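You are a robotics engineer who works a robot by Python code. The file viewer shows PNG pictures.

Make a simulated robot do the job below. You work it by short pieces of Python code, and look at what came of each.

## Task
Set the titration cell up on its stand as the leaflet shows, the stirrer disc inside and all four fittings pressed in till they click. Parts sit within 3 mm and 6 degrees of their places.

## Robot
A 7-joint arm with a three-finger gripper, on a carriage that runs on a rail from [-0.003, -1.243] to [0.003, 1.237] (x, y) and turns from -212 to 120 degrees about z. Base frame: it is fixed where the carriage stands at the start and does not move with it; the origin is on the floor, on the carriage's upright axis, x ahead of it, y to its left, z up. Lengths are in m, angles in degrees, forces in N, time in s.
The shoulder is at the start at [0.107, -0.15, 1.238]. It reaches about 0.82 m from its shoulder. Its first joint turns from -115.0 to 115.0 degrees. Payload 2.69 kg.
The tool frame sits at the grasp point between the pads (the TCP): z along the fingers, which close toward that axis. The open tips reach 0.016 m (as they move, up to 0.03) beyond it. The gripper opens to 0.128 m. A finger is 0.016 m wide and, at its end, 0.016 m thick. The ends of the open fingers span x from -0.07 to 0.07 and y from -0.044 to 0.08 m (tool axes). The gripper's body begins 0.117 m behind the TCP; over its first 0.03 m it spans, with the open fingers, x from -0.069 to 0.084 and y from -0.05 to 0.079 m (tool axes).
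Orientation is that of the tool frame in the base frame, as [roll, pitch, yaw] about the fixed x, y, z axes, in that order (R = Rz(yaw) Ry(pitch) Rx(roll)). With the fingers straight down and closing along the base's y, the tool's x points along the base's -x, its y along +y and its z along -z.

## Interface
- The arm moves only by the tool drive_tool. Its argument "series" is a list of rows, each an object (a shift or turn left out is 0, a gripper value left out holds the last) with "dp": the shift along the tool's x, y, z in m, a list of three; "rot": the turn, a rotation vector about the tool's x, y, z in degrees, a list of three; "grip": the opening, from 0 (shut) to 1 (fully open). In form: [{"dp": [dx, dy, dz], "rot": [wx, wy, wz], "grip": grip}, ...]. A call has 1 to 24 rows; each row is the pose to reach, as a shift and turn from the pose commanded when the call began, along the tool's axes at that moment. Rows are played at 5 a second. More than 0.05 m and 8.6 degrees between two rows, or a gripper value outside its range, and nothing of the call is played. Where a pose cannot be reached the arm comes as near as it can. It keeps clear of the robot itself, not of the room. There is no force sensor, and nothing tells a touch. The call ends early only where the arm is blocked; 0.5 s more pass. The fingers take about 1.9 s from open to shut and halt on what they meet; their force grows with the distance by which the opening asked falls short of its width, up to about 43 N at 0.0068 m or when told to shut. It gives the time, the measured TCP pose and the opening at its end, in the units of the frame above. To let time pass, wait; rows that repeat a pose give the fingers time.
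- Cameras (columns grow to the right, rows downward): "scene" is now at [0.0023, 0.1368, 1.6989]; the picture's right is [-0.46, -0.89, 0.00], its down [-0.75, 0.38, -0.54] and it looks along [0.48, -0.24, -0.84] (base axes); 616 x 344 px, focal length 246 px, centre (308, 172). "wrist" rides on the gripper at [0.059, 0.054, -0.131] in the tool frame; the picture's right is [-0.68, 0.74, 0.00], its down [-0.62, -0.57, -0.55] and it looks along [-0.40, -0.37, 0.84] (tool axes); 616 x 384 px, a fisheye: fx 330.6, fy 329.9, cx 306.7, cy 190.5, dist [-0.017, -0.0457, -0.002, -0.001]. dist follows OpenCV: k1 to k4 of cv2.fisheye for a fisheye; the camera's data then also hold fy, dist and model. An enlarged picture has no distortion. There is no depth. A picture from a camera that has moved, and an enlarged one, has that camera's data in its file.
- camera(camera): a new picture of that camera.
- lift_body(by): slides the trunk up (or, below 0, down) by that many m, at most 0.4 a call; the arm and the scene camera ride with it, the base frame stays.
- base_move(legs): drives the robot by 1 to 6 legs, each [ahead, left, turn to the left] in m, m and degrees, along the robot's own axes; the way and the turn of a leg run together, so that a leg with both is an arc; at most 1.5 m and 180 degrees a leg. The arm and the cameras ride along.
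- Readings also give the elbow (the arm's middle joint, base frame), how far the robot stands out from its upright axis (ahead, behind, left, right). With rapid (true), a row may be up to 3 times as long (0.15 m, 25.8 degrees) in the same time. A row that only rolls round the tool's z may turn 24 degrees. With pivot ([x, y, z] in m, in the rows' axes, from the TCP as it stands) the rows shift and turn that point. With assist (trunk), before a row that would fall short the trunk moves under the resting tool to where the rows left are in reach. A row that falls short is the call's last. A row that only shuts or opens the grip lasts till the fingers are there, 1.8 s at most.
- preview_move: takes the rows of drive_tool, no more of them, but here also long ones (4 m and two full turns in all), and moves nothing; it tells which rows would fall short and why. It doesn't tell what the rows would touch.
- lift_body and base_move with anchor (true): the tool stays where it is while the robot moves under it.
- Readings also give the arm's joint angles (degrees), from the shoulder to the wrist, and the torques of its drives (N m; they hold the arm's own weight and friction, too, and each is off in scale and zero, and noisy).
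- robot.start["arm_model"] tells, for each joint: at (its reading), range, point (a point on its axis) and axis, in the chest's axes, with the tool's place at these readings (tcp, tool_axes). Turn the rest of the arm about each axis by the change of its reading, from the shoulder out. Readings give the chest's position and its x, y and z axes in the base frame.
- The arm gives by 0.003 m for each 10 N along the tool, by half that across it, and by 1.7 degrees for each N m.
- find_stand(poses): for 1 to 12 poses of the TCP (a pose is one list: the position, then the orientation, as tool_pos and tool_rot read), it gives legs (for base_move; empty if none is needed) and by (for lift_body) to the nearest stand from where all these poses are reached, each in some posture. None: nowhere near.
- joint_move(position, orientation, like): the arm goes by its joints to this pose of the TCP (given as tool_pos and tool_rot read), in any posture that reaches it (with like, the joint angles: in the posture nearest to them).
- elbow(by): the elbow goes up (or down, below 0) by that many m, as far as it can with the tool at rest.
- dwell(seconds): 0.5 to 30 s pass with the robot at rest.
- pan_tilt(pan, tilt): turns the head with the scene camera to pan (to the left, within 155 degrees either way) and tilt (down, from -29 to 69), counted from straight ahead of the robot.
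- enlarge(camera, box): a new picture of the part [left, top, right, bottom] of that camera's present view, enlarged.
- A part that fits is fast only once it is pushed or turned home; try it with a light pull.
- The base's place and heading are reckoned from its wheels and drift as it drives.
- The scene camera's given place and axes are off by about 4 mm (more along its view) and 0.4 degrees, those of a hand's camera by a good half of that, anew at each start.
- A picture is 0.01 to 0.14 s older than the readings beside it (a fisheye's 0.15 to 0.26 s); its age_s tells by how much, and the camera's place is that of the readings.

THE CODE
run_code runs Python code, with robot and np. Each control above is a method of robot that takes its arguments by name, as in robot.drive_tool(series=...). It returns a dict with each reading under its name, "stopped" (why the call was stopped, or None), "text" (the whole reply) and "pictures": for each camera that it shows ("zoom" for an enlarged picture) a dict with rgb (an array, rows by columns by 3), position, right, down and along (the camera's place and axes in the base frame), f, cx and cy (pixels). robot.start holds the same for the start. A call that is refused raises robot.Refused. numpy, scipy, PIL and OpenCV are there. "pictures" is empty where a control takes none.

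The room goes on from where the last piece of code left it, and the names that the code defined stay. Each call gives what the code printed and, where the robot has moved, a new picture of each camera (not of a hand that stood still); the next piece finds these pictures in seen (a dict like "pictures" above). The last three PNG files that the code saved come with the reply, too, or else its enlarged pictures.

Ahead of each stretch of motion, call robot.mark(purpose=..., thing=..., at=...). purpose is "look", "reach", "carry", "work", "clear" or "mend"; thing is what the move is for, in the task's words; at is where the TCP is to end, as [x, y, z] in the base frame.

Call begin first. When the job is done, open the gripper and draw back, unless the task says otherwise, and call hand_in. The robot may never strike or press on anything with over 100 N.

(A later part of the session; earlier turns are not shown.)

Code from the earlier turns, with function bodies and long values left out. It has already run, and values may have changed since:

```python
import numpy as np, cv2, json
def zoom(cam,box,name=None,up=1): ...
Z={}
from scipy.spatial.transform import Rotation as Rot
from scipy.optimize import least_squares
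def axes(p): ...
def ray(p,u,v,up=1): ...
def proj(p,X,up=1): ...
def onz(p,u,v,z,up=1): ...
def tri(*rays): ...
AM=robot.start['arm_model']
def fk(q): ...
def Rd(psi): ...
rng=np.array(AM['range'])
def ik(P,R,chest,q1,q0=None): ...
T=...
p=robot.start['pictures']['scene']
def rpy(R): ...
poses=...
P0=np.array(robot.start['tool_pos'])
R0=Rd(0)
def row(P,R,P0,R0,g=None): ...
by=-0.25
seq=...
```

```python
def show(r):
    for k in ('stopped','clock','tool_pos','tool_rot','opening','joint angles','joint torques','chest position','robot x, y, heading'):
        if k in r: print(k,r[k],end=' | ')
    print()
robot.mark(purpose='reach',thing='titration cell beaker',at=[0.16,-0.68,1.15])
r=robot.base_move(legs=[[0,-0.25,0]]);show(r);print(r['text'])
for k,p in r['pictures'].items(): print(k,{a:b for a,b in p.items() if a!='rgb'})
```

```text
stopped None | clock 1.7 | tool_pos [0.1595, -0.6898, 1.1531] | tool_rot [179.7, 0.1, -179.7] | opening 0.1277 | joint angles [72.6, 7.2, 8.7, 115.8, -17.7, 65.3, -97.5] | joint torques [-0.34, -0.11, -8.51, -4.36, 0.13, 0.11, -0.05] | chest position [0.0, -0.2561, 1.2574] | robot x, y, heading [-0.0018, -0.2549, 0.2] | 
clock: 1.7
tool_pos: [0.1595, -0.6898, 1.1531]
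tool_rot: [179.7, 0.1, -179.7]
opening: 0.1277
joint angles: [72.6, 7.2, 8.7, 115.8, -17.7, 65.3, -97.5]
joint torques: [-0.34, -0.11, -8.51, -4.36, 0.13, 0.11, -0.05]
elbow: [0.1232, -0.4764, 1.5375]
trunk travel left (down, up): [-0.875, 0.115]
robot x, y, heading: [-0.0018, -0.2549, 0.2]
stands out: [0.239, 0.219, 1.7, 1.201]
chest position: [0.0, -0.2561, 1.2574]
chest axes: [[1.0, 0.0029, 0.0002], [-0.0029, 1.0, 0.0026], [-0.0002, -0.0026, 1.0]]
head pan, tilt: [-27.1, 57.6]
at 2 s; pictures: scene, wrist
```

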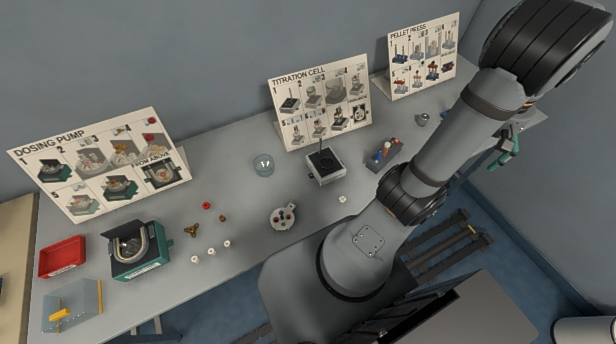

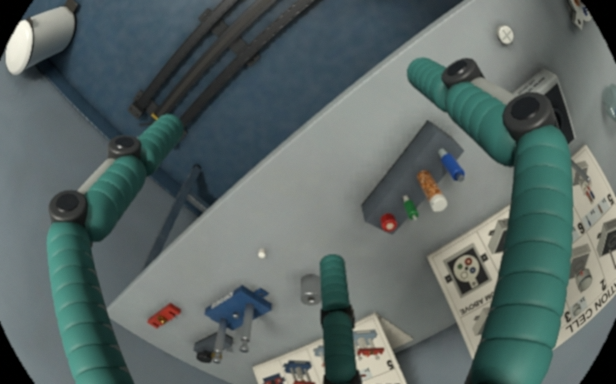

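```python
def meta(p): return {a:b for a,b in p.items() if a!='rgb'}
for k,p in seen.items(): print(k,meta(p))
def TR(r): return np.array(r['tool_pos']),Rot.from_euler('xyz',r['tool_rot'],degrees=True).as_matrix()
for rr,p in ((robot.start,robot.start['pictures']['wrist']),(r,seen['wrist'])):
    P,R=TR(rr);print(R.T@(p['position']-P),(R.T@axes(p)).T.ravel())
Z['s1_rack']=zoom('scene',[358,130,412,178],'a.png',2)
Z['s1_beaker']=zoom('scene',[240,148,290,182],'b.png',2)
Z['w1_rack']=zoom('wrist',[355,115,475,240],'c.png',2)
Z['s1_stand']=zoom('scene',[295,132,355,192])
Z['s1_lid']=zoom('scene',[262,198,305,236])
Z['s1_disc']=zoom('scene',[325,185,360,212])
Z['w1_disc']=zoom('wrist',[485,15,525,55])
r1=r
```

```text
scene {'position': array([ 0.0012, -0.1203,  1.6993]), 'right': array([-0.4535, -0.8913, -0.0024]), 'down': array([-0.7522,  0.3841, -0.5354]), 'along': array([ 0.4781, -0.241 , -0.8446]), 'f': 245.5, 'cx': 308.0, 'cy': 172.0, 'age_s': 0.031}
wrist {'position': array([ 0.101 , -0.637 ,  1.2827]), 'right': array([0.6754, 0.7375, 0.0046]), 'down': array([ 0.6159, -0.5674,  0.5467]), 'along': array([ 0.4057, -0.3664, -0.8374]), 'f': 330.6, 'cx': 306.7, 'cy': 190.5, 'fy': 329.9, 'dist': array([-0.017 , -0.0457, -0.002 , -0.001 ]), 'model': 'fisheye', 'age_s': 0.204}
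[ 0.0579  0.0531 -0.1299] [-0.6758  0.7371  0.0009 -0.6163 -0.5644 -0.5492 -0.4043 -0.3717  0.8357]
[ 0.058   0.0538 -0.1294] [-0.6792  0.7339  0.0005 -0.6138 -0.5677 -0.5485 -0.4023 -0.3729  0.8361]
at 2 s; pictures: a.png, b.png, c.png
```

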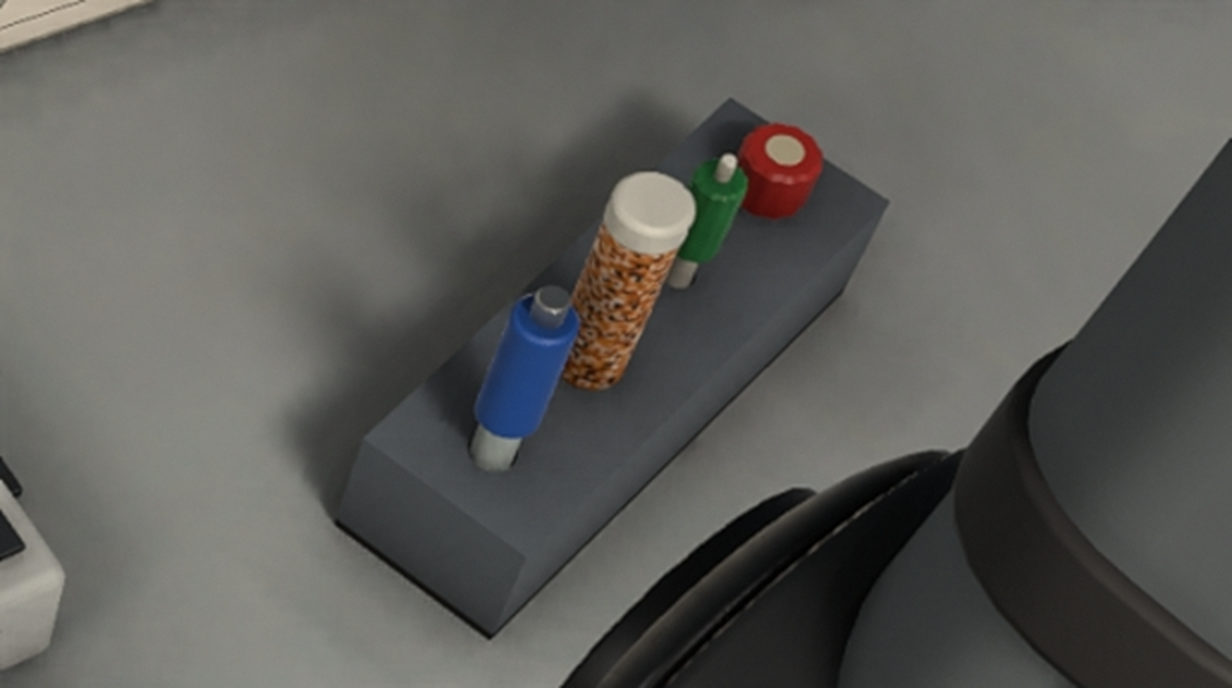

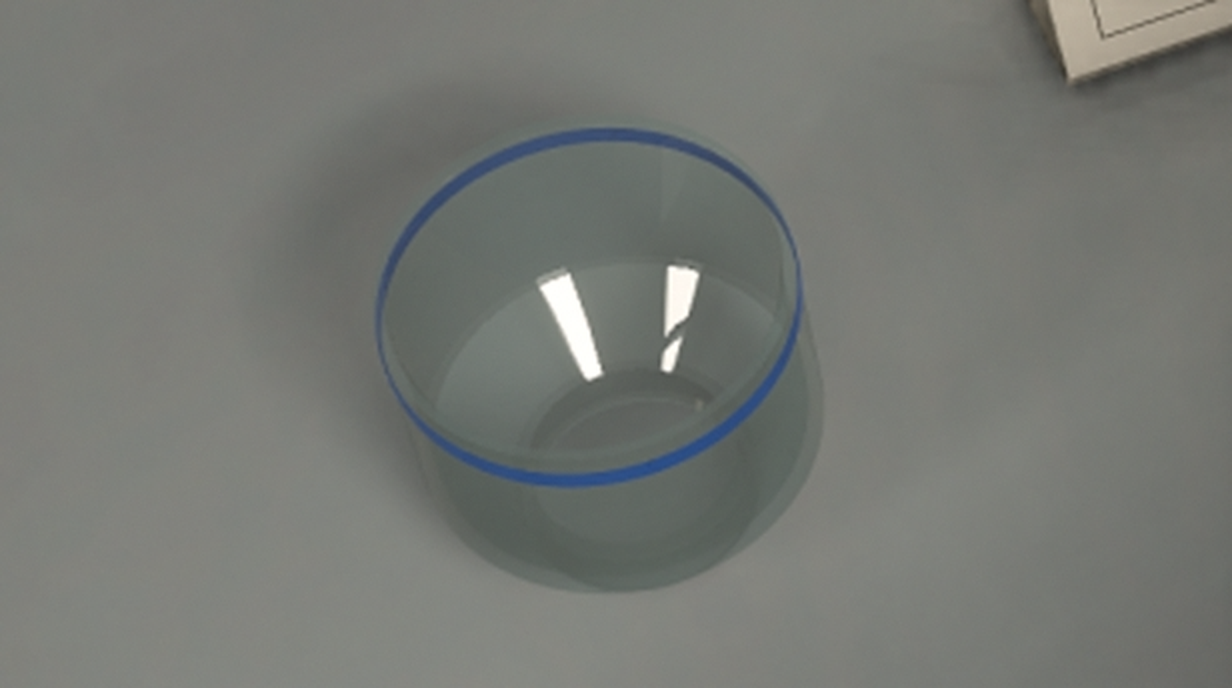

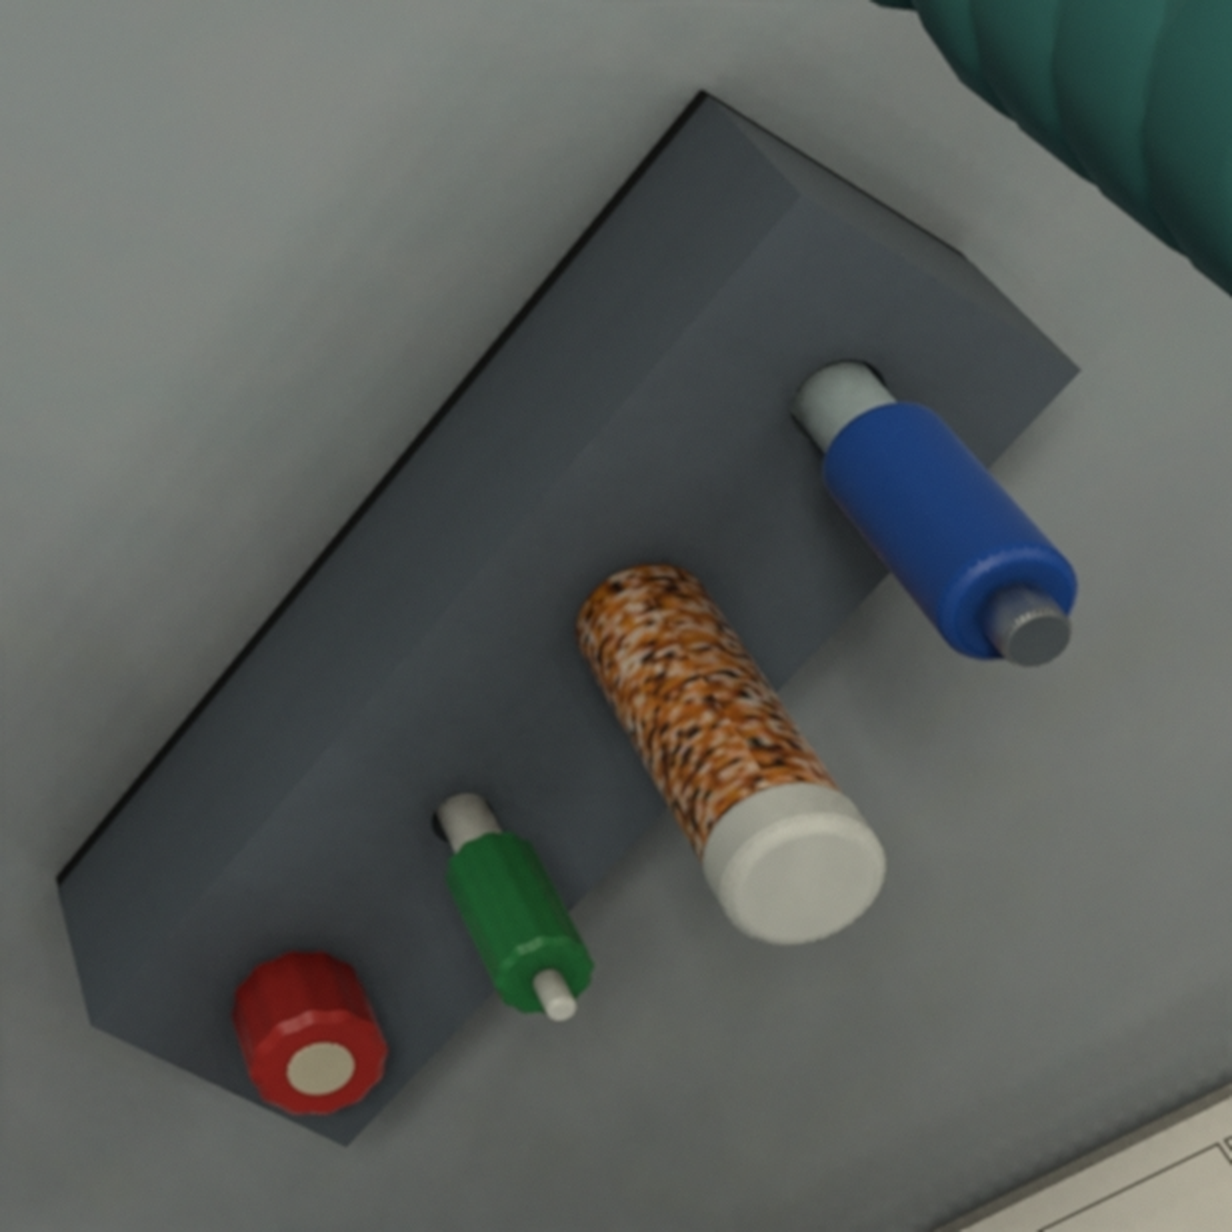

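```python
Z['fB']=zoom('wrist',[40,95,200,255],'a.png',1.6)
Z['fA']=zoom('wrist',[400,30,570,200],'b.png',1.6)
Z['fC']=zoom('wrist',[270,244,410,384],'c.png',1.6)
for k in ('fA','fB','fC'): print(k,Z[k]['f'],Z[k]['cx'],Z[k]['cy'])
```

```text
fA 595.6 -173.1 537.2
fB 729.9 860.7 361.7
fC 1132.0 166.7 -186.3
at 2 s; pictures: a.png, b.png, c.png
```

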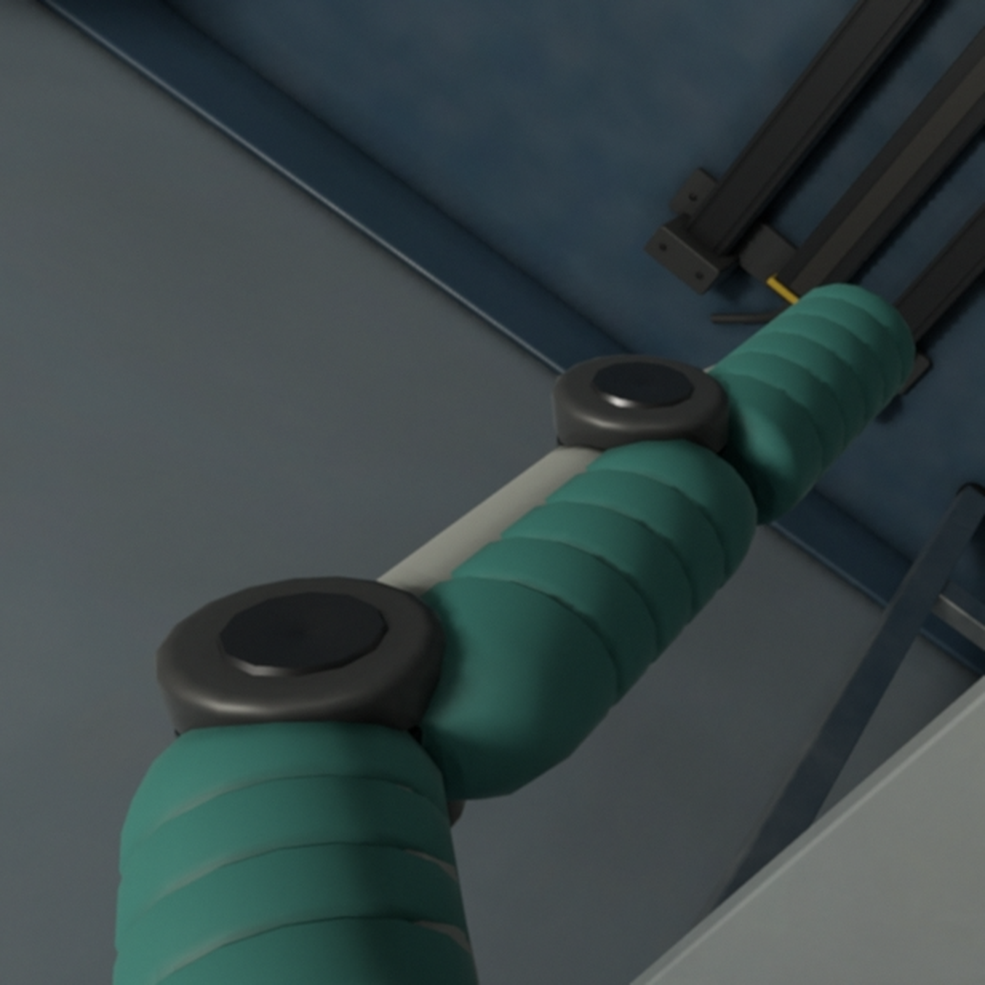

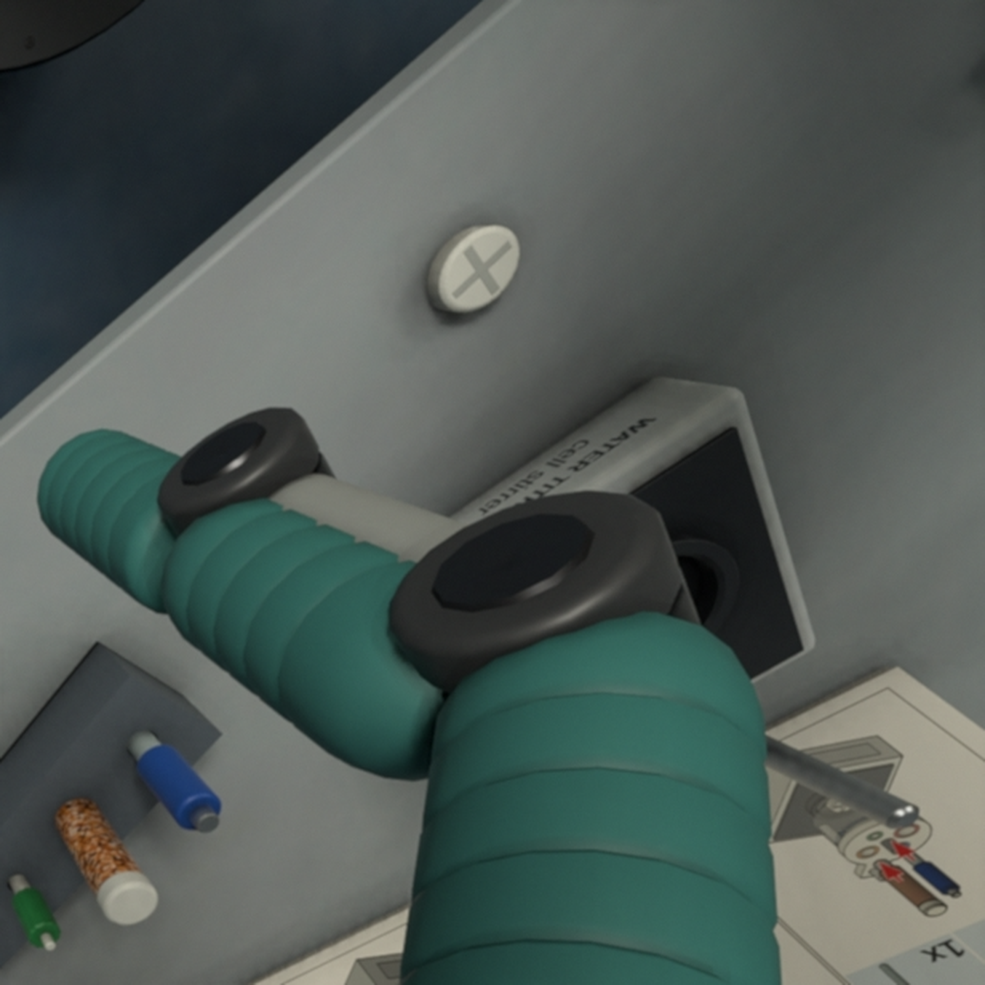

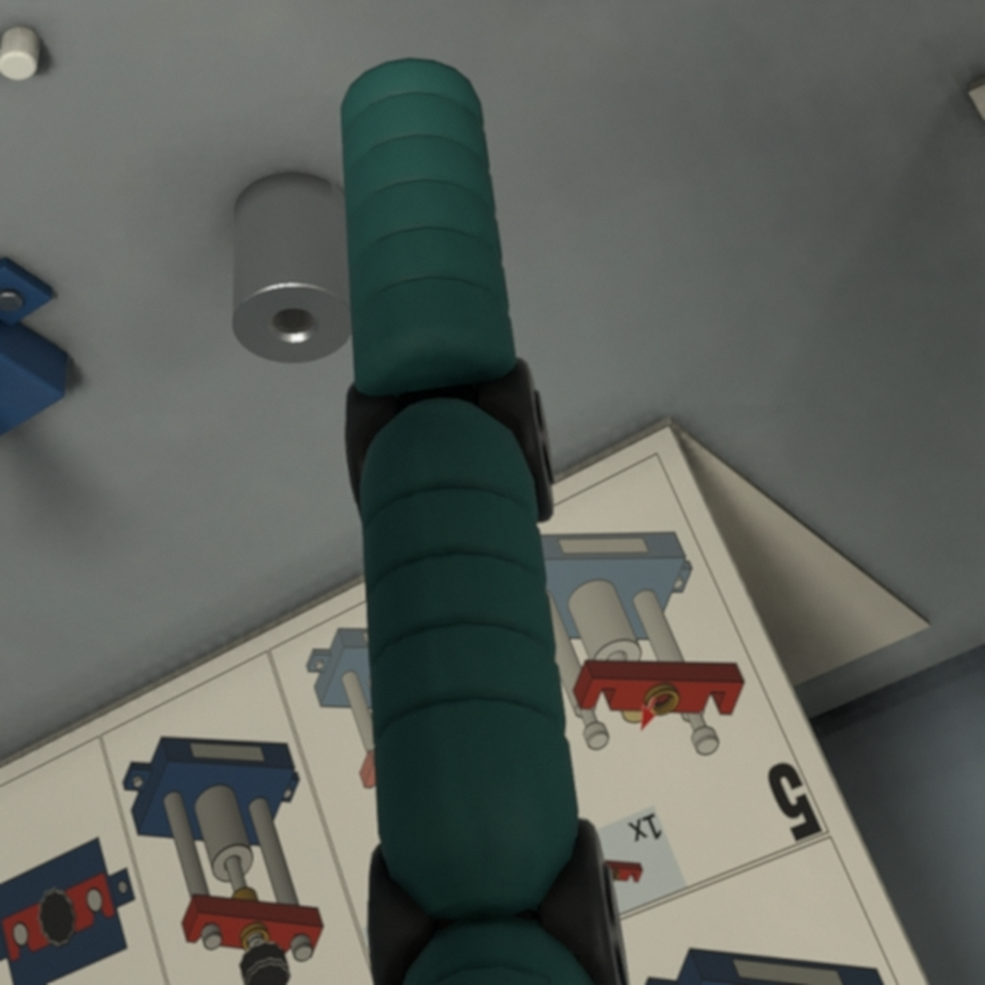

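```python
CT0=np.array([0.058,0.0535,-0.1297])
CR0=axes({'right':[-0.6775,0.7355,0.0007],'down':[-0.615,-0.566,-0.549],'along':[-0.4033,-0.3723,0.836]})
def intool(p,CT=None,CR=None):
    CT=CT0 if CT is None else CT;CR=CR0 if CR is None else CR
    q=dict(p);q['position']=CT;q['right'],q['down'],q['along']=CR.T;return q
def fplane(p,u,v,ang,off,up):
    o,d=ray(intool(p),u,v,up);a=np.radians(ang);e=np.array([np.cos(a),np.sin(a),0]);n=np.array([-np.sin(a),np.cos(a),0])
    s=np.sign(o@n);t=(s*off-o@n)/(d@n);X=o+t*d;return np.array([X@e,X[2]])
for off in (0.009,0.011):
  print(off,'B',fplane(Z['fB'],643,383,-30,off,1.6),fplane(Z['fB'],303,632,-30,off,1.6),'A',fplane(Z['fA'],222,452,90,off,1.6),fplane(Z['fA'],512,561,90,off,1.6))
print('tipB',fplane(Z['fB'],850,345,-30,0,1.6),'tipA',fplane(Z['fA'],102,490,90,0,1.6))
def tipsph(r,z): return np.array([[r*np.cos(a),r*np.sin(a),z] for a in np.radians([90,-30,210])])
for k,i in (('fA',0),('fB',1),('fC',2)): print(k,proj(intool(Z[k]),tipsph(0.072,0.008)[i],1.6))
```

```text
0.009 B [ 0.0784 -0.0232] [ 0.0794 -0.0653] A [ 0.0787 -0.0237] [ 0.0798 -0.0657]
0.011 B [ 0.0768 -0.0265] [ 0.0777 -0.0673] A [ 0.0777 -0.028 ] [ 0.0787 -0.0683]
tipB [0.0714 0.013 ] tipA [0.0722 0.0104]
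fA [[106.8071 494.6856]]
fB [[830.2443 358.9309]]
fC [[412.1006 153.406 ]]
at 2 s; pictures: none, as the robot has not moved
```

```python
from scipy.interpolate import CubicSpline, PchipInterpolator
S={'P':np.array([0.159,-0.6895,1.153]),'R':Rd(0),'g':1.0}
LOG=[]
OPEN=0.1277
def plan(wps,step=0.04,astep=7.5,minrows=2,blend=0.03):
    # wps: list of (P,R or psi,opening or None); smooth path through them
    Ps=[S['P']];Rs=[S['R']];Gs=[S['g']]
    for w in wps:
        Ps.append(np.array(w[0],float));R=w[1]
        Rs.append(Rs[-1] if R is None else (Rd(R) if np.isscalar(R) else R))
        Gs.append(Gs[-1] if len(w)<3 or w[2] is None else w[2]/OPEN)
    V=np.array([Rot.from_matrix(R@Rs[0].T).as_rotvec(degrees=True) for R in Rs])
    X=np.c_[np.array(Ps),V,Gs]
    seg=np.maximum(np.maximum(np.linalg.norm(np.diff(X[:,:3],axis=0),axis=1)/step,np.linalg.norm(np.diff(V,axis=0),axis=1)/astep),np.abs(np.diff(Gs))/0.12)
    seg=np.maximum(seg,1e-3);s=np.r_[0,np.cumsum(seg)]
    f=PchipInterpolator(s,X,axis=0)
    ss=np.linspace(0,s[-1],600);Y=f(ss)
    d=np.maximum(np.maximum(np.linalg.norm(np.diff(Y[:,:3],axis=0),axis=1)/step,np.linalg.norm(np.diff(Y[:,3:6],axis=0),axis=1)/astep),np.abs(np.diff(Y[:,6]))/0.12)+1e-9
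    c=np.r_[0,np.cumsum(d)];L=c[-1]
    n=max(minrows,int(np.ceil(L+(2 if L>2 else L))))
    w=np.minimum(1,np.minimum((np.arange(n)+0.8)/2.2,(n-np.arange(n)-0.4)/2.6));u=np.cumsum(w)/w.sum()*L
    Y=f(np.interp(u,c,ss));Y[-1]=X[-1]
    return [(y[:3],Rot.from_rotvec(y[3:6],degrees=True).as_matrix()@Rs[0],float(np.clip(y[6],0,1))) for y in Y]
def play(rows,**kw):
    for i in range(0,len(rows),24):
        ch=rows[i:i+24]
        r=robot.drive_tool(series=[row(P,R,S['P'],S['R'],g) for P,R,g in ch],**kw)
        S['P'],S['R'],S['g']=ch[-1][0].copy(),ch[-1][1].copy(),ch[-1][2]
        P,R=TR(r);e=(P-S['P'])*1000;a=Rot.from_matrix(R@S['R'].T).as_rotvec(degrees=True)
        LOG.append((S['P'].copy(),S['R'].copy(),r));S['r']=r
        print(len(ch),'rows; cmd',S['P'],'err mm',e.round(1),'deg',a.round(2),'open',r['opening'],'stopped',r['stopped'],'t',r['clock'],'q',r['joint angles'],'tq',r['joint torques'],'chest z',r['chest position'][2])
        if r['stopped'] or 'short' in r['text']: print(r['text']);break
    return r
def go(*wps,**kw): return play(plan(wps,**kw))
def prev(*wps,**kw):
    rows=plan(wps,**kw);print(len(rows),robot.preview_move(series=[row(P,R,S['P'],S['R']) for P,R,g in rows[:24]])['text'])
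robot.mark(purpose='reach',thing='titration cell beaker',at=[0.56,-0.21,0.91])
go(([0.39,-0.46,1.07],-15,0.118))
```

```text
11 rows; cmd [ 0.39 -0.46  1.07] err mm [-0.8  5.   1.1] deg [0.34 0.12 0.3 ] open 0.1191 stopped None t 4.4 q [26.9, 8.4, 10.0, 139.7, -8.6, 35.4, -29.8] tq [0.08, -0.39, -7.27, -2.91, 0.13, 0.08, -0.04] chest z 1.2577
at 4 s; pictures: scene, wrist
```

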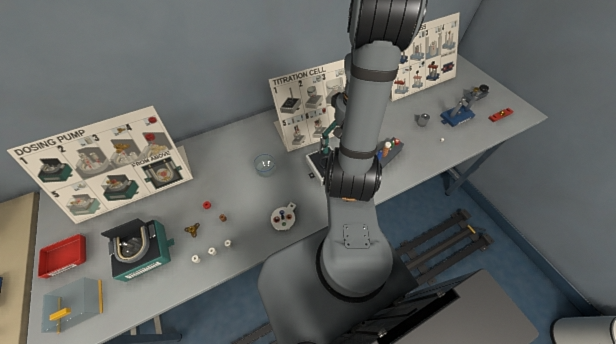

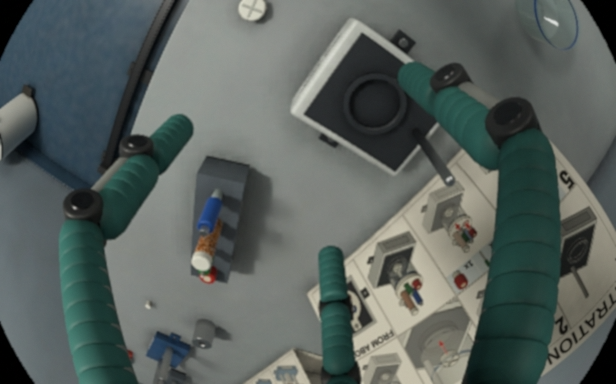

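```python
print(S['r']['text'])
r=robot.camera(camera='wrist');print(r['text']);print(meta(r['pictures']['wrist']));print(meta(S['r']['pictures']['wrist']))
print(fk(S['r']['joint angles'])[0]+S['r']['chest position'], fk(r1['joint angles'])[0]+r1['chest position'])
Z['w2_stand']=zoom('wrist',[285,10,465,190],'a.png',2)
Z['w2_rack']=zoom('wrist',[160,150,290,290],'b.png',2)
Z['w2_beaker']=zoom('wrist',[505,0,590,60],'c.png',2)
Z['w2_disc']=zoom('wrist',[230,0,275,35])
```

```text
clock: 4.4
tool_pos: [0.3892, -0.455, 1.0711]
tool_rot: [179.7, -0.2, 165.3]
opening: 0.1191
joint angles: [26.9, 8.4, 10.0, 139.7, -8.6, 35.4, -29.8]
joint torques: [0.08, -0.39, -7.27, -2.91, 0.13, 0.08, -0.04]
elbow: [0.2691, -0.3767, 1.5371]
joints allow a turn about the tool's z of: [220.0, -160.0]
trunk travel left (down, up): [-0.875, 0.115]
robot x, y, heading: [-0.0018, -0.2547, 0.2]
stands out: [0.462, 0.219, 1.7, 1.201]
chest position: [-0.0006, -0.2529, 1.2577]
chest axes: [[1.0, 0.0029, 0.0002], [-0.0029, 1.0, 0.0], [-0.0002, 0.0, 1.0]]
head pan, tilt: [-27.1, 57.6]
taken
{'position': array([ 0.3461, -0.3908,  1.2019]), 'right': array([0.8421, 0.5393, 0.0011]), 'down': array([ 0.4519, -0.7066,  0.5445]), 'along': array([ 0.2944, -0.4581, -0.8387]), 'f': 330.6, 'cx': 306.7, 'cy': 190.5, 'fy': 329.9, 'dist': array([-0.017 , -0.0457, -0.002 , -0.001 ]), 'model': 'fisheye', 'age_s': 0.22}
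Traceback (most recent call last):
  File "code15", line 3, in <module>
    r=robot.camera(camera='wrist');print(r['text']);print(meta(r['pictures']['wrist']));print(meta(S['r']['pictures']['wrist']))
                                                                                                   ~~~~~~~~~~~~~~~~~~^^^^^^^^^
KeyError: 'wrist'
at 4 s; pictures: none, as the robot has not moved
```

```python
print(fk(S['r']['joint angles'])[0]+S['r']['chest position'], fk(r1['joint angles'])[0]+r1['chest position'])
print(meta(robot.camera(camera='scene')['pictures']['scene']))
Z['w2_stand']=zoom('wrist',[285,10,465,190],'a.png',2)
Z['w2_rack']=zoom('wrist',[160,150,290,290],'b.png',2)
Z['w2_beaker']=zoom('wrist',[505,0,590,60],'c.png',2)
Z['w2_disc']=zoom('wrist',[230,0,275,35])
Z['s2_beaker']=zoom('scene',[240,148,290,182])
Z['s2_lid']=zoom('scene',[262,198,305,236])
print(meta(Z['w2_stand']))
```

```text
[ 0.3888 -0.4566  1.0709] [ 0.1584 -0.6905  1.1529]
{'position': array([ 0.0012, -0.116 ,  1.6989]), 'right': array([-0.4533, -0.8914, -0.0001]), 'down': array([-0.7523,  0.3826, -0.5363]), 'along': array([ 0.4781, -0.243 , -0.844 ]), 'f': 245.5, 'cx': 308.0, 'cy': 172.0, 'age_s': 0.047}
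{'position': array([ 0.3461, -0.3908,  1.2019]), 'right': array([0.8421, 0.5393, 0.0011]), 'down': array([ 0.4519, -0.7066,  0.5445]), 'along': array([ 0.2944, -0.4581, -0.8387]), 'f': 889.5, 'cx': 70.8, 'cy': 617.0, 'age_s': 0.22}
at 4 s; pictures: a.png, b.png, c.png
```

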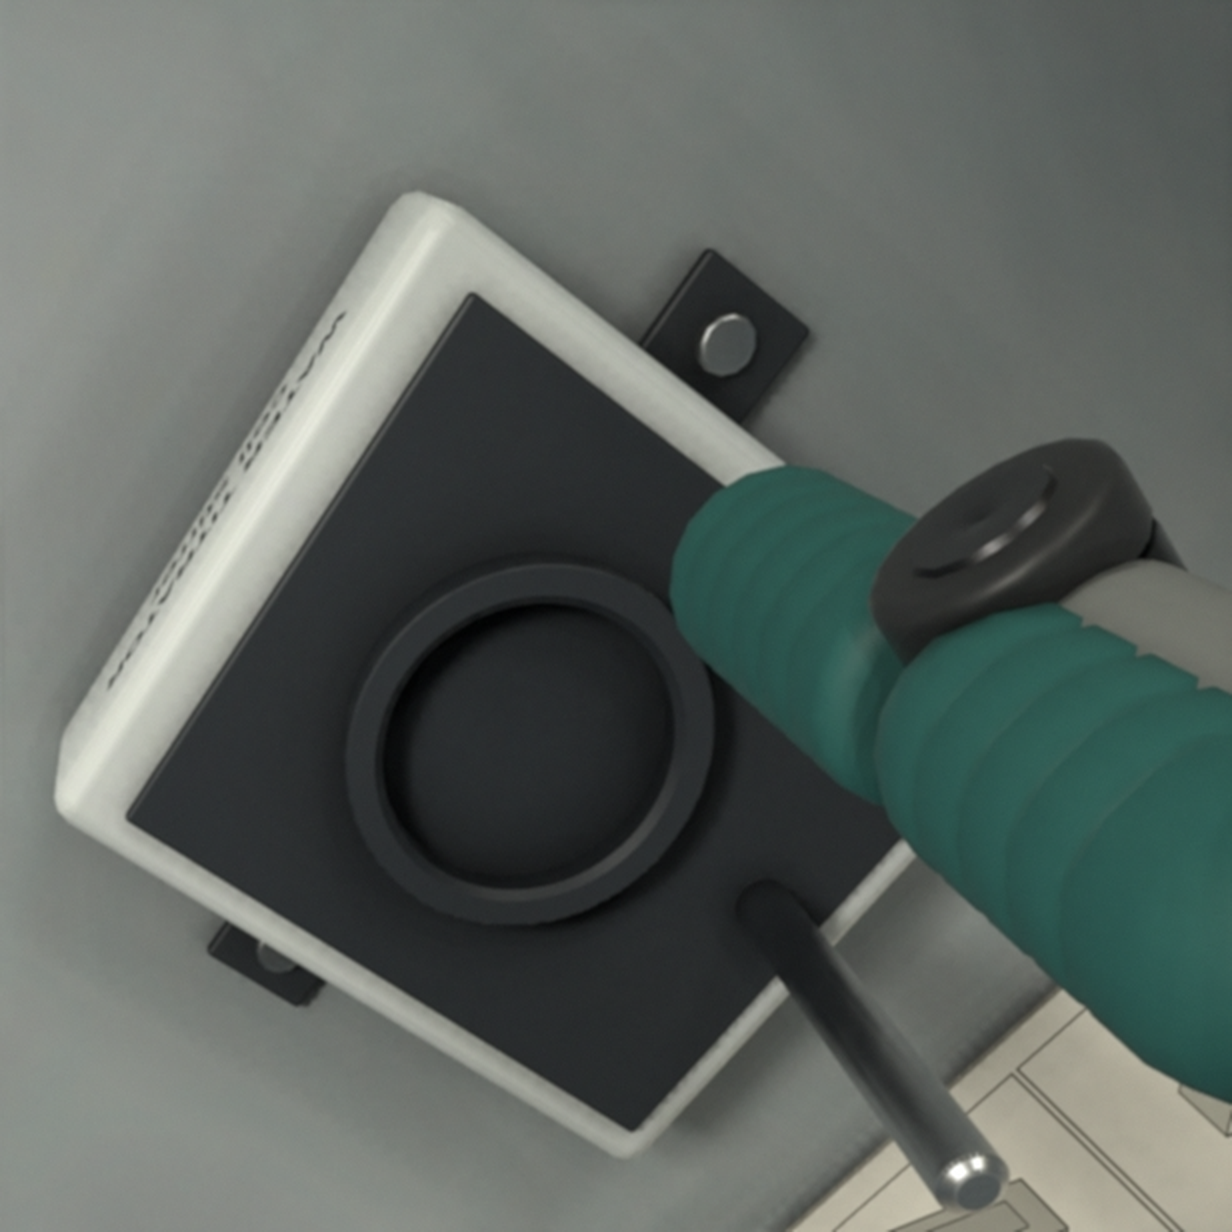

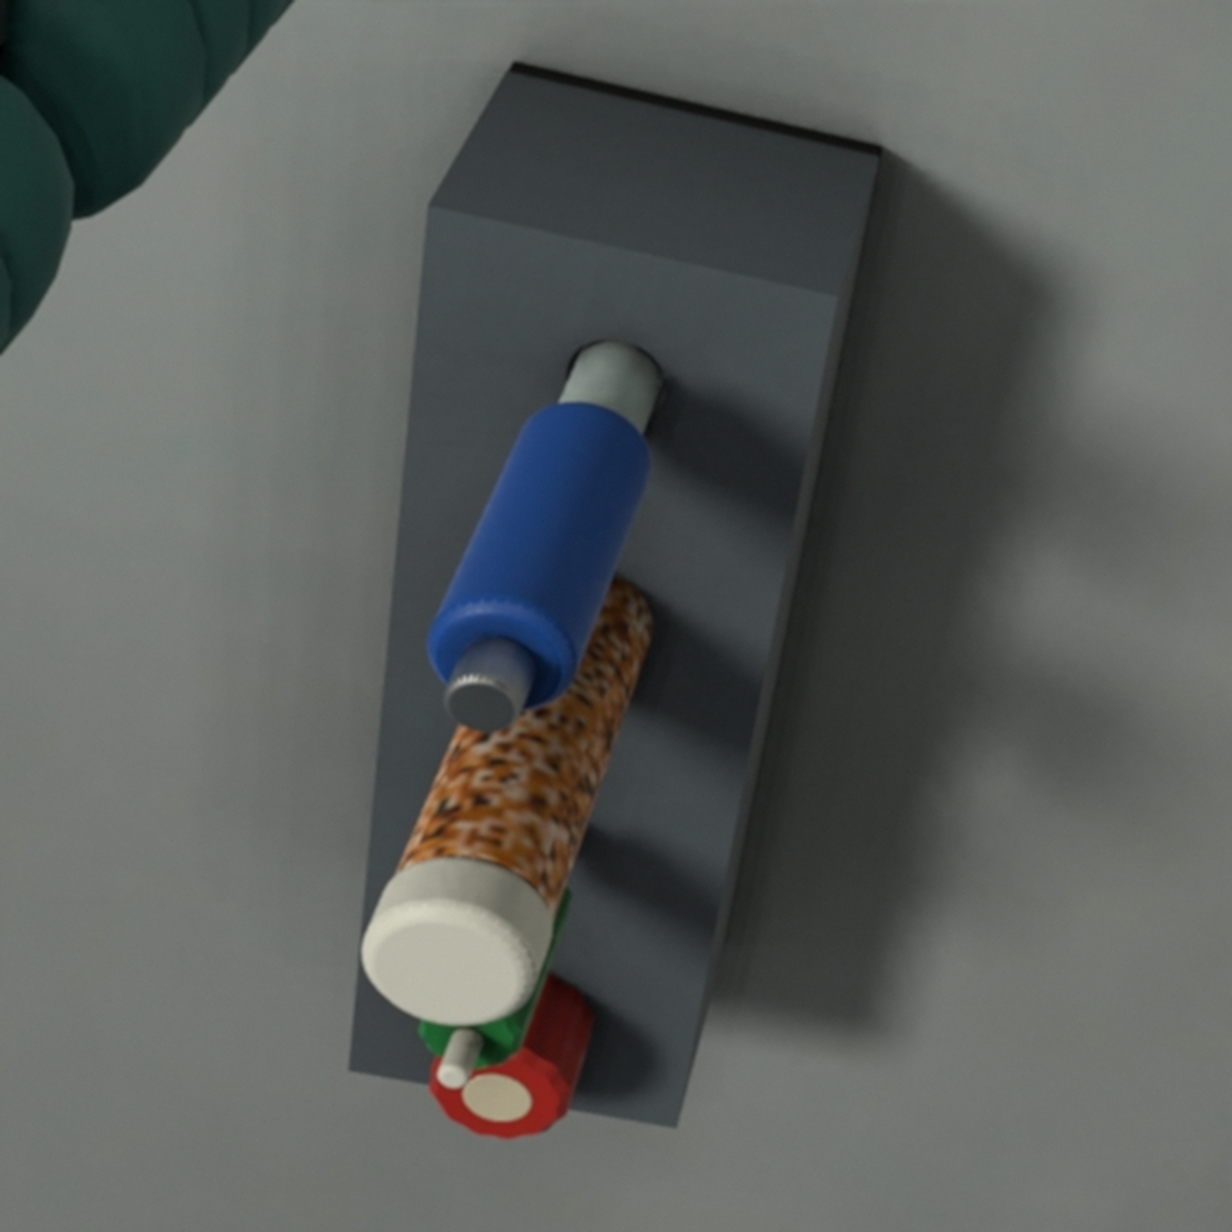

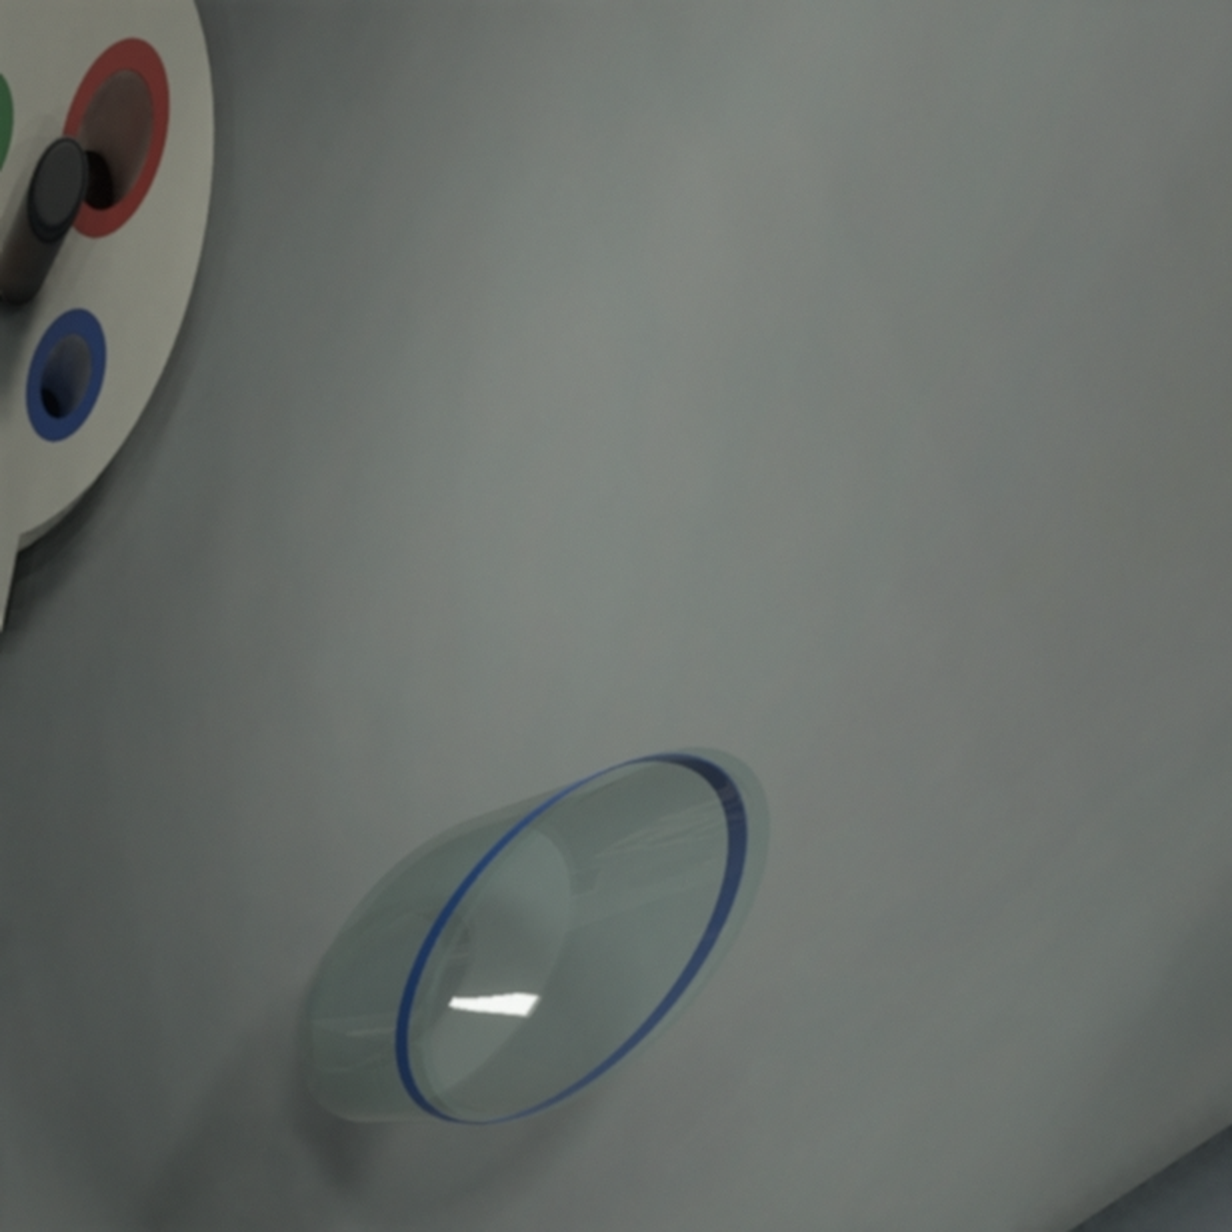

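```python
from scipy.sparse import lil_matrix
OBS=[]  # (view, picture key, point name, u, v) in pixels of the enlarged picture
def obs(key,d,up=2,sig=0.8):
    view=key.split('_')[0]
    for n,(u,v) in d.items():
        OBS[:]=[o for o in OBS if not(o[1]==key and o[2]==n)]
        OBS.append((view,key,n,u/up,v/up,sig))
for a,b in [('s_','s0_'),('w_','w0_')]:
    for k in list(Z):
        if k.startswith(a): Z[b+k[2:]]=Z[k]
obs('s0_lid',dict(red=(504,416),green=(650,494),orange=(726,370),blue=(581,294),knob=(625,350),c1=(658,208),c2=(768,266)))
obs('w0_lid',dict(red=(597,666),green=(459,612),orange=(346,789),blue=(479,839),knob=(530,737),c1=(377,961),c2=(279,925)))
obs('s0_stand',dict(FL=(598,550),FR=(836,445),BL=(403,313),BR=(633,217),screw=(451,533),tab1=(408,526),tab2=(443,573)))
obs('w0_stand',dict(FL=(655,456),FR=(296,687),BL=(886,754),BR=(541,945),screw=(760,463),tab1=(812,463),tab2=(766,403),rod=(863,1128),disc=(239,198)))
obs('w2_stand',dict(FL=(475,295),FR=(129,820),BR=(635,1131),screw=(729,345),tab1=(809,332),tab2=(712,251),rod=(978,1189)))
obs('s0_rack',dict(btop=(647,261),otop=(724,180),gtop=(767,155),rk2=(445,397),rb2=(396,485),rk4=(722,121)))
obs('w0_rack',dict(btop=(775,802),otop=(614,1000),gtop=(476,1058),rtop=(359,1039),rk1=(678,273),rk2=(1001,415),rk3=(164,968),rk4=(458,1076),rb1=(679,94),rb2=(980,232)))
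obs('s1_rack',dict(btop=(553,299),otop=(652,203),gtop=(728,160),rtop=(785,150),rk1=(526,558),rk2=(364,439),rk3=(889,202),rk4=(730,98),rb1=(490,638),rb2=(335,523)))
obs('w1_rack',dict(btop=(1037,640),otop=(798,882),gtop=(561,1008),rtop=(321,1068),rk1=(799,195),rk2=(1081,370),rk3=(91,1023),rk4=(348,1146),rb1=(703,90)))
obs('w2_rack',dict(btop=(481,706),otop=(448,966),gtop=(452,1077),rtop=(497,1098),rk1=(429,205),rk2=(837,296),rk3=(349,1070),rk4=(677,1127),rb1=(514,62),rb2=(882,146)))
CAM={}
def corr(p,view):
    # picture with the fitted camera pose
    q=dict(p);pos,Rm=CAM[view] if view in CAM else campose(p,view[0],HE[view[0]],np.zeros(6),None)
    q['position']=pos;q['right'],q['down'],q['along']=Rm.T;return q
def campose(p,kind,he,dv,base):
    Rm=axes(p);pos=np.array(p['position'],float)
    pos=pos+Rm@he[:3]*1e-3+dv[:3]*1e-3
    Rm=Rot.from_rotvec(dv[3:],degrees=True).as_matrix()@Rm@Rot.from_rotvec(he[3:],degrees=True).as_matrix()
    if base is not None:
        Rb=Rot.from_euler('z',base[2],degrees=True).as_matrix();pos=Rb@pos+np.r_[base[:2],0]*1e-3;Rm=Rb@Rm
    return pos,Rm
HE={'s':np.zeros(6),'w':np.zeros(6)};PTS={};SIGV={'s1':(2,0.2),'w1':(2,0.2)}
LEVEL=[['FL','FR','BL','BR'],['rk1','rk2','rk3','rk4'],['red','green','orange','blue','c1','c2'],['rb1','rb2']]
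def ba(verbose=True):
    cnt={}
    for o in OBS: cnt.setdefault(o[2],set()).add(o[0])
    names=[n for n in cnt if len(cnt[n])>1];ob=[o for o in OBS if o[2] in names]
    views=sorted({o[0] for o in ob});vp={o[0]:Z[o[1]] for o in ob}
    X0=np.array([PTS[n] if n in PTS else tri(*[ray(Z[o[1]],o[3],o[4]) for o in ob if o[2]==n])[0] for n in names])
    vi=np.array([views.index(o[0]) for o in ob]);ni=np.array([names.index(o[2]) for o in ob])
    F=np.array([Z[o[1]]['f'] for o in ob]);UV=np.array([[(o[3]-Z[o[1]]['cx'])/Z[o[1]]['f'],(o[4]-Z[o[1]]['cy'])/Z[o[1]]['f']] for o in ob]);SG=np.array([o[5] for o in ob])
    nv=len(views)
    def un(x):
        he={'s':x[:6],'w':x[6:12]};base=x[12:15];dv=x[15:15+6*nv].reshape(-1,6);X=X0+x[15+6*nv:].reshape(-1,3)*1e-3
        cams=[campose(vp[v],v[0],he[v[0]],dv[i],base if v[1:]=='0' else None) for i,v in enumerate(views)]
        return he,base,dv,X,cams
    def f(x):
        he,base,dv,X,cams=un(x)
        Cp=np.array([c[0] for c in cams])[vi];Cr=np.array([c[1] for c in cams])[vi]
        c=np.einsum('ni,nij->nj',X[ni]-Cp,Cr);e=(c[:,:2]/c[:,2:]-UV)*(F/SG)[:,None]
        pr=[he['s']/[3,3,5,.3,.3,.3],he['w']/[1.5,1.5,2.5,.2,.2,.2],base/[3,5,.3]]
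        for i,v in enumerate(views):
            a,b=SIGV.get(v,(0.5,0.1));pr.append(dv[i]/[a,a,a,b,b,b])
        for L in LEVEL:
            z=np.array([X[names.index(n),2] for n in L if n in names]);
            if len(z)>1: pr.append((z-z.mean())/0.0002)
        return np.r_[e.ravel(),np.concatenate(pr)]
    s=least_squares(f,np.zeros(15+6*nv+3*len(names)),loss='soft_l1',f_scale=2)
    he,base,dv,X,cams=un(s.x);HE.update(he);PTS.update(dict(zip(names,X)));CAM.update(dict(zip(views,cams)))
    e=s.fun[:2*len(ob)].reshape(-1,2)
    if verbose:
        print('rms',e.std().round(2),'he',he['s'].round(2),he['w'].round(2),'base',base.round(2))
        for i,v in enumerate(views):print(' ',v,dv[i].round(2))
        print('bad',[(o[1],o[2],ee.round(1)) for o,ee in zip(ob,e) if np.abs(ee).max()>2.5])
        if verbose!='brief':
            for n in names: print(n,PTS[n],end='; ')
        print()
ba()
```

```text
rms 0.47 he [ 4.4   1.86 -4.15 -0.04 -0.17  0.11] [ 1.46  0.31  0.76  0.04 -0.05  0.03] base [-0.86 -1.44 -0.02]
  s0 [-0.07  0.02  0.    0.02 -0.    0.01]
  s1 [-0.51 -1.39  0.06  0.03 -0.   -0.05]
  w0 [ 0.04 -0.04  0.4   0.   -0.09 -0.03]
  w1 [-0.06  7.77  1.01 -0.01  0.09  0.1 ]
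  w2 [ 0.06 -0.13 -0.48  0.02  0.07 -0.01]
bad []
red [ 0.3402 -0.1661  0.8652]; green [ 0.3127 -0.1826  0.8652]; orange [ 0.3291 -0.2101  0.8652]; blue [ 0.3567 -0.1936  0.8652]; knob [ 0.3347 -0.188   0.8822]; c1 [ 0.3666 -0.2176  0.8652]; c2 [ 0.3453 -0.23    0.8652]; FL [ 0.4057 -0.3862  0.8926]; FR [ 0.4054 -0.4854  0.8926]; BL [ 0.5249 -0.3862  0.8926]; BR [ 0.5246 -0.4857  0.8927]; screw [ 0.4549 -0.3679  0.8551]; tab1 [ 0.4666 -0.3583  0.8515]; tab2 [ 0.4439 -0.3583  0.8502]; rod [ 0.5131 -0.4362  0.9924]; btop [ 0.3726 -0.6171  0.9635]; otop [ 0.3859 -0.6594  0.9642]; gtop [ 0.3975 -0.6987  0.9473]; rk2 [ 0.3924 -0.5878  0.8938]; rb2 [ 0.3923 -0.5879  0.8505]; rk4 [ 0.4456 -0.7546  0.8938]; rtop [ 0.4122 -0.7424  0.912 ]; rk1 [ 0.3394 -0.6047  0.8936]; rk3 [ 0.3924 -0.7715  0.8937]; rb1 [ 0.3396 -0.6046  0.8506];
at 4 s; pictures: none, as the robot has not moved
```

```python
def C(key): return corr(Z[key],key.split('_')[0])
def rays(p,uv):
    uv=np.atleast_2d(uv);d=np.c_[(uv[:,0]-p['cx'])/p['f'],(uv[:,1]-p['cy'])/p['f'],np.ones(len(uv))]@axes(p).T
    return d/np.linalg.norm(d,axis=1)[:,None]
def plane(p,uv,z):
    d=rays(p,uv);o=np.array(p['position']);return o+d*((z-o[2])/d[:,2])[:,None]
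def bluepix(p,ymin=0,th=25):
    a=p['rgb'].astype(float);m=(a[...,2]-a[...,0]>th)&(a[...,2]-a[...,1]>8);m[:ymin]=False
    v,u=np.nonzero(m);return np.c_[u+.5,v+.5]
def bandfit(items,x0):
    def f(x): return np.concatenate([(np.linalg.norm(plane(p,uv,x[2])[:,:2]-x[:2],axis=1)-x[3])*1000*w/np.sqrt(len(uv)) for p,uv,w in items])
    s=least_squares(f,x0,x_scale=1e-3);return s.x,np.sqrt(2*s.cost/len(items))
it=[(C('s0_beaker'),bluepix(Z['s0_beaker']),1),(C('s1_beaker'),bluepix(Z['s1_beaker']),1),(C('w2_beaker'),bluepix(Z['w2_beaker'],350,15),1),(C('s2_beaker'),bluepix(Z['s2_beaker']),1)]
print(bandfit(it,[0.56,-0.21,0.915,0.04]))
print(plane(C('s0_beaker'),np.array([[572,572],[910,132]])/2,0.850))
for z in (0.902,0.904):print(plane(C('w2_stand'),np.array([[376,760],[676,735],[535,603],[520,902],[346,760],[715,730]])/2,z))
```

```text
(array([ 0.5559, -0.2111,  0.9159,  0.0402]), np.float64(1.090487902154313))
[[ 0.534  -0.2005  0.85  ]
 [ 0.6095 -0.3317  0.85  ]]
[[ 0.4336 -0.4509  0.902 ]
 [ 0.4738 -0.4201  0.902 ]
 [ 0.4399 -0.4161  0.902 ]
 [ 0.4707 -0.4578  0.902 ]
 [ 0.4293 -0.4537  0.902 ]
 [ 0.4788 -0.4159  0.902 ]]
[[ 0.433  -0.4505  0.904 ]
 [ 0.473  -0.4199  0.904 ]
 [ 0.4392 -0.4159  0.904 ]
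 [ 0.4699 -0.4574  0.904 ]
 [ 0.4287 -0.4533  0.904 ]
 [ 0.4779 -0.4157  0.904 ]]
at 4 s; pictures: none, as the robot has not moved
```

```python
S['P']=np.array([0.3892,-0.4552,1.071]);S['R']=Rd(-14.8)
robot.mark(purpose='reach',thing='titration cell beaker',at=[0.556,-0.211,0.912])
go(([0.51,-0.27,1.035],-26,0.11),([0.556,-0.211,0.975],-30,0.106))
Z['w3_beaker']=zoom('wrist',[190,30,430,270],'a.png',2)
print(meta(Z['w3_beaker']))
```

```text
11 rows; cmd [ 0.556 -0.211  0.975] err mm [-0.6 -1.   0.8] deg [ 0.01  0.22 -0.1 ] open 0.1068 stopped None t 7.2 q [-8.4, 5.7, 40.6, 115.2, -7.0, 28.2, 25.7] tq [-0.03, 0.06, -12.39, -2.09, 0.12, -0.05, -0.04] chest z 1.2577
{'position': array([ 0.5326, -0.1362,  1.1053]), 'right': array([ 0.9544,  0.2984, -0.0006]), 'down': array([ 0.2502, -0.799 ,  0.5468]), 'along': array([ 0.1627, -0.522 , -0.8373]), 'f': 729.1, 'cx': 298.2, 'cy': 420.4, 'age_s': 0.206}
at 7 s; pictures: scene, wrist, a.png
```

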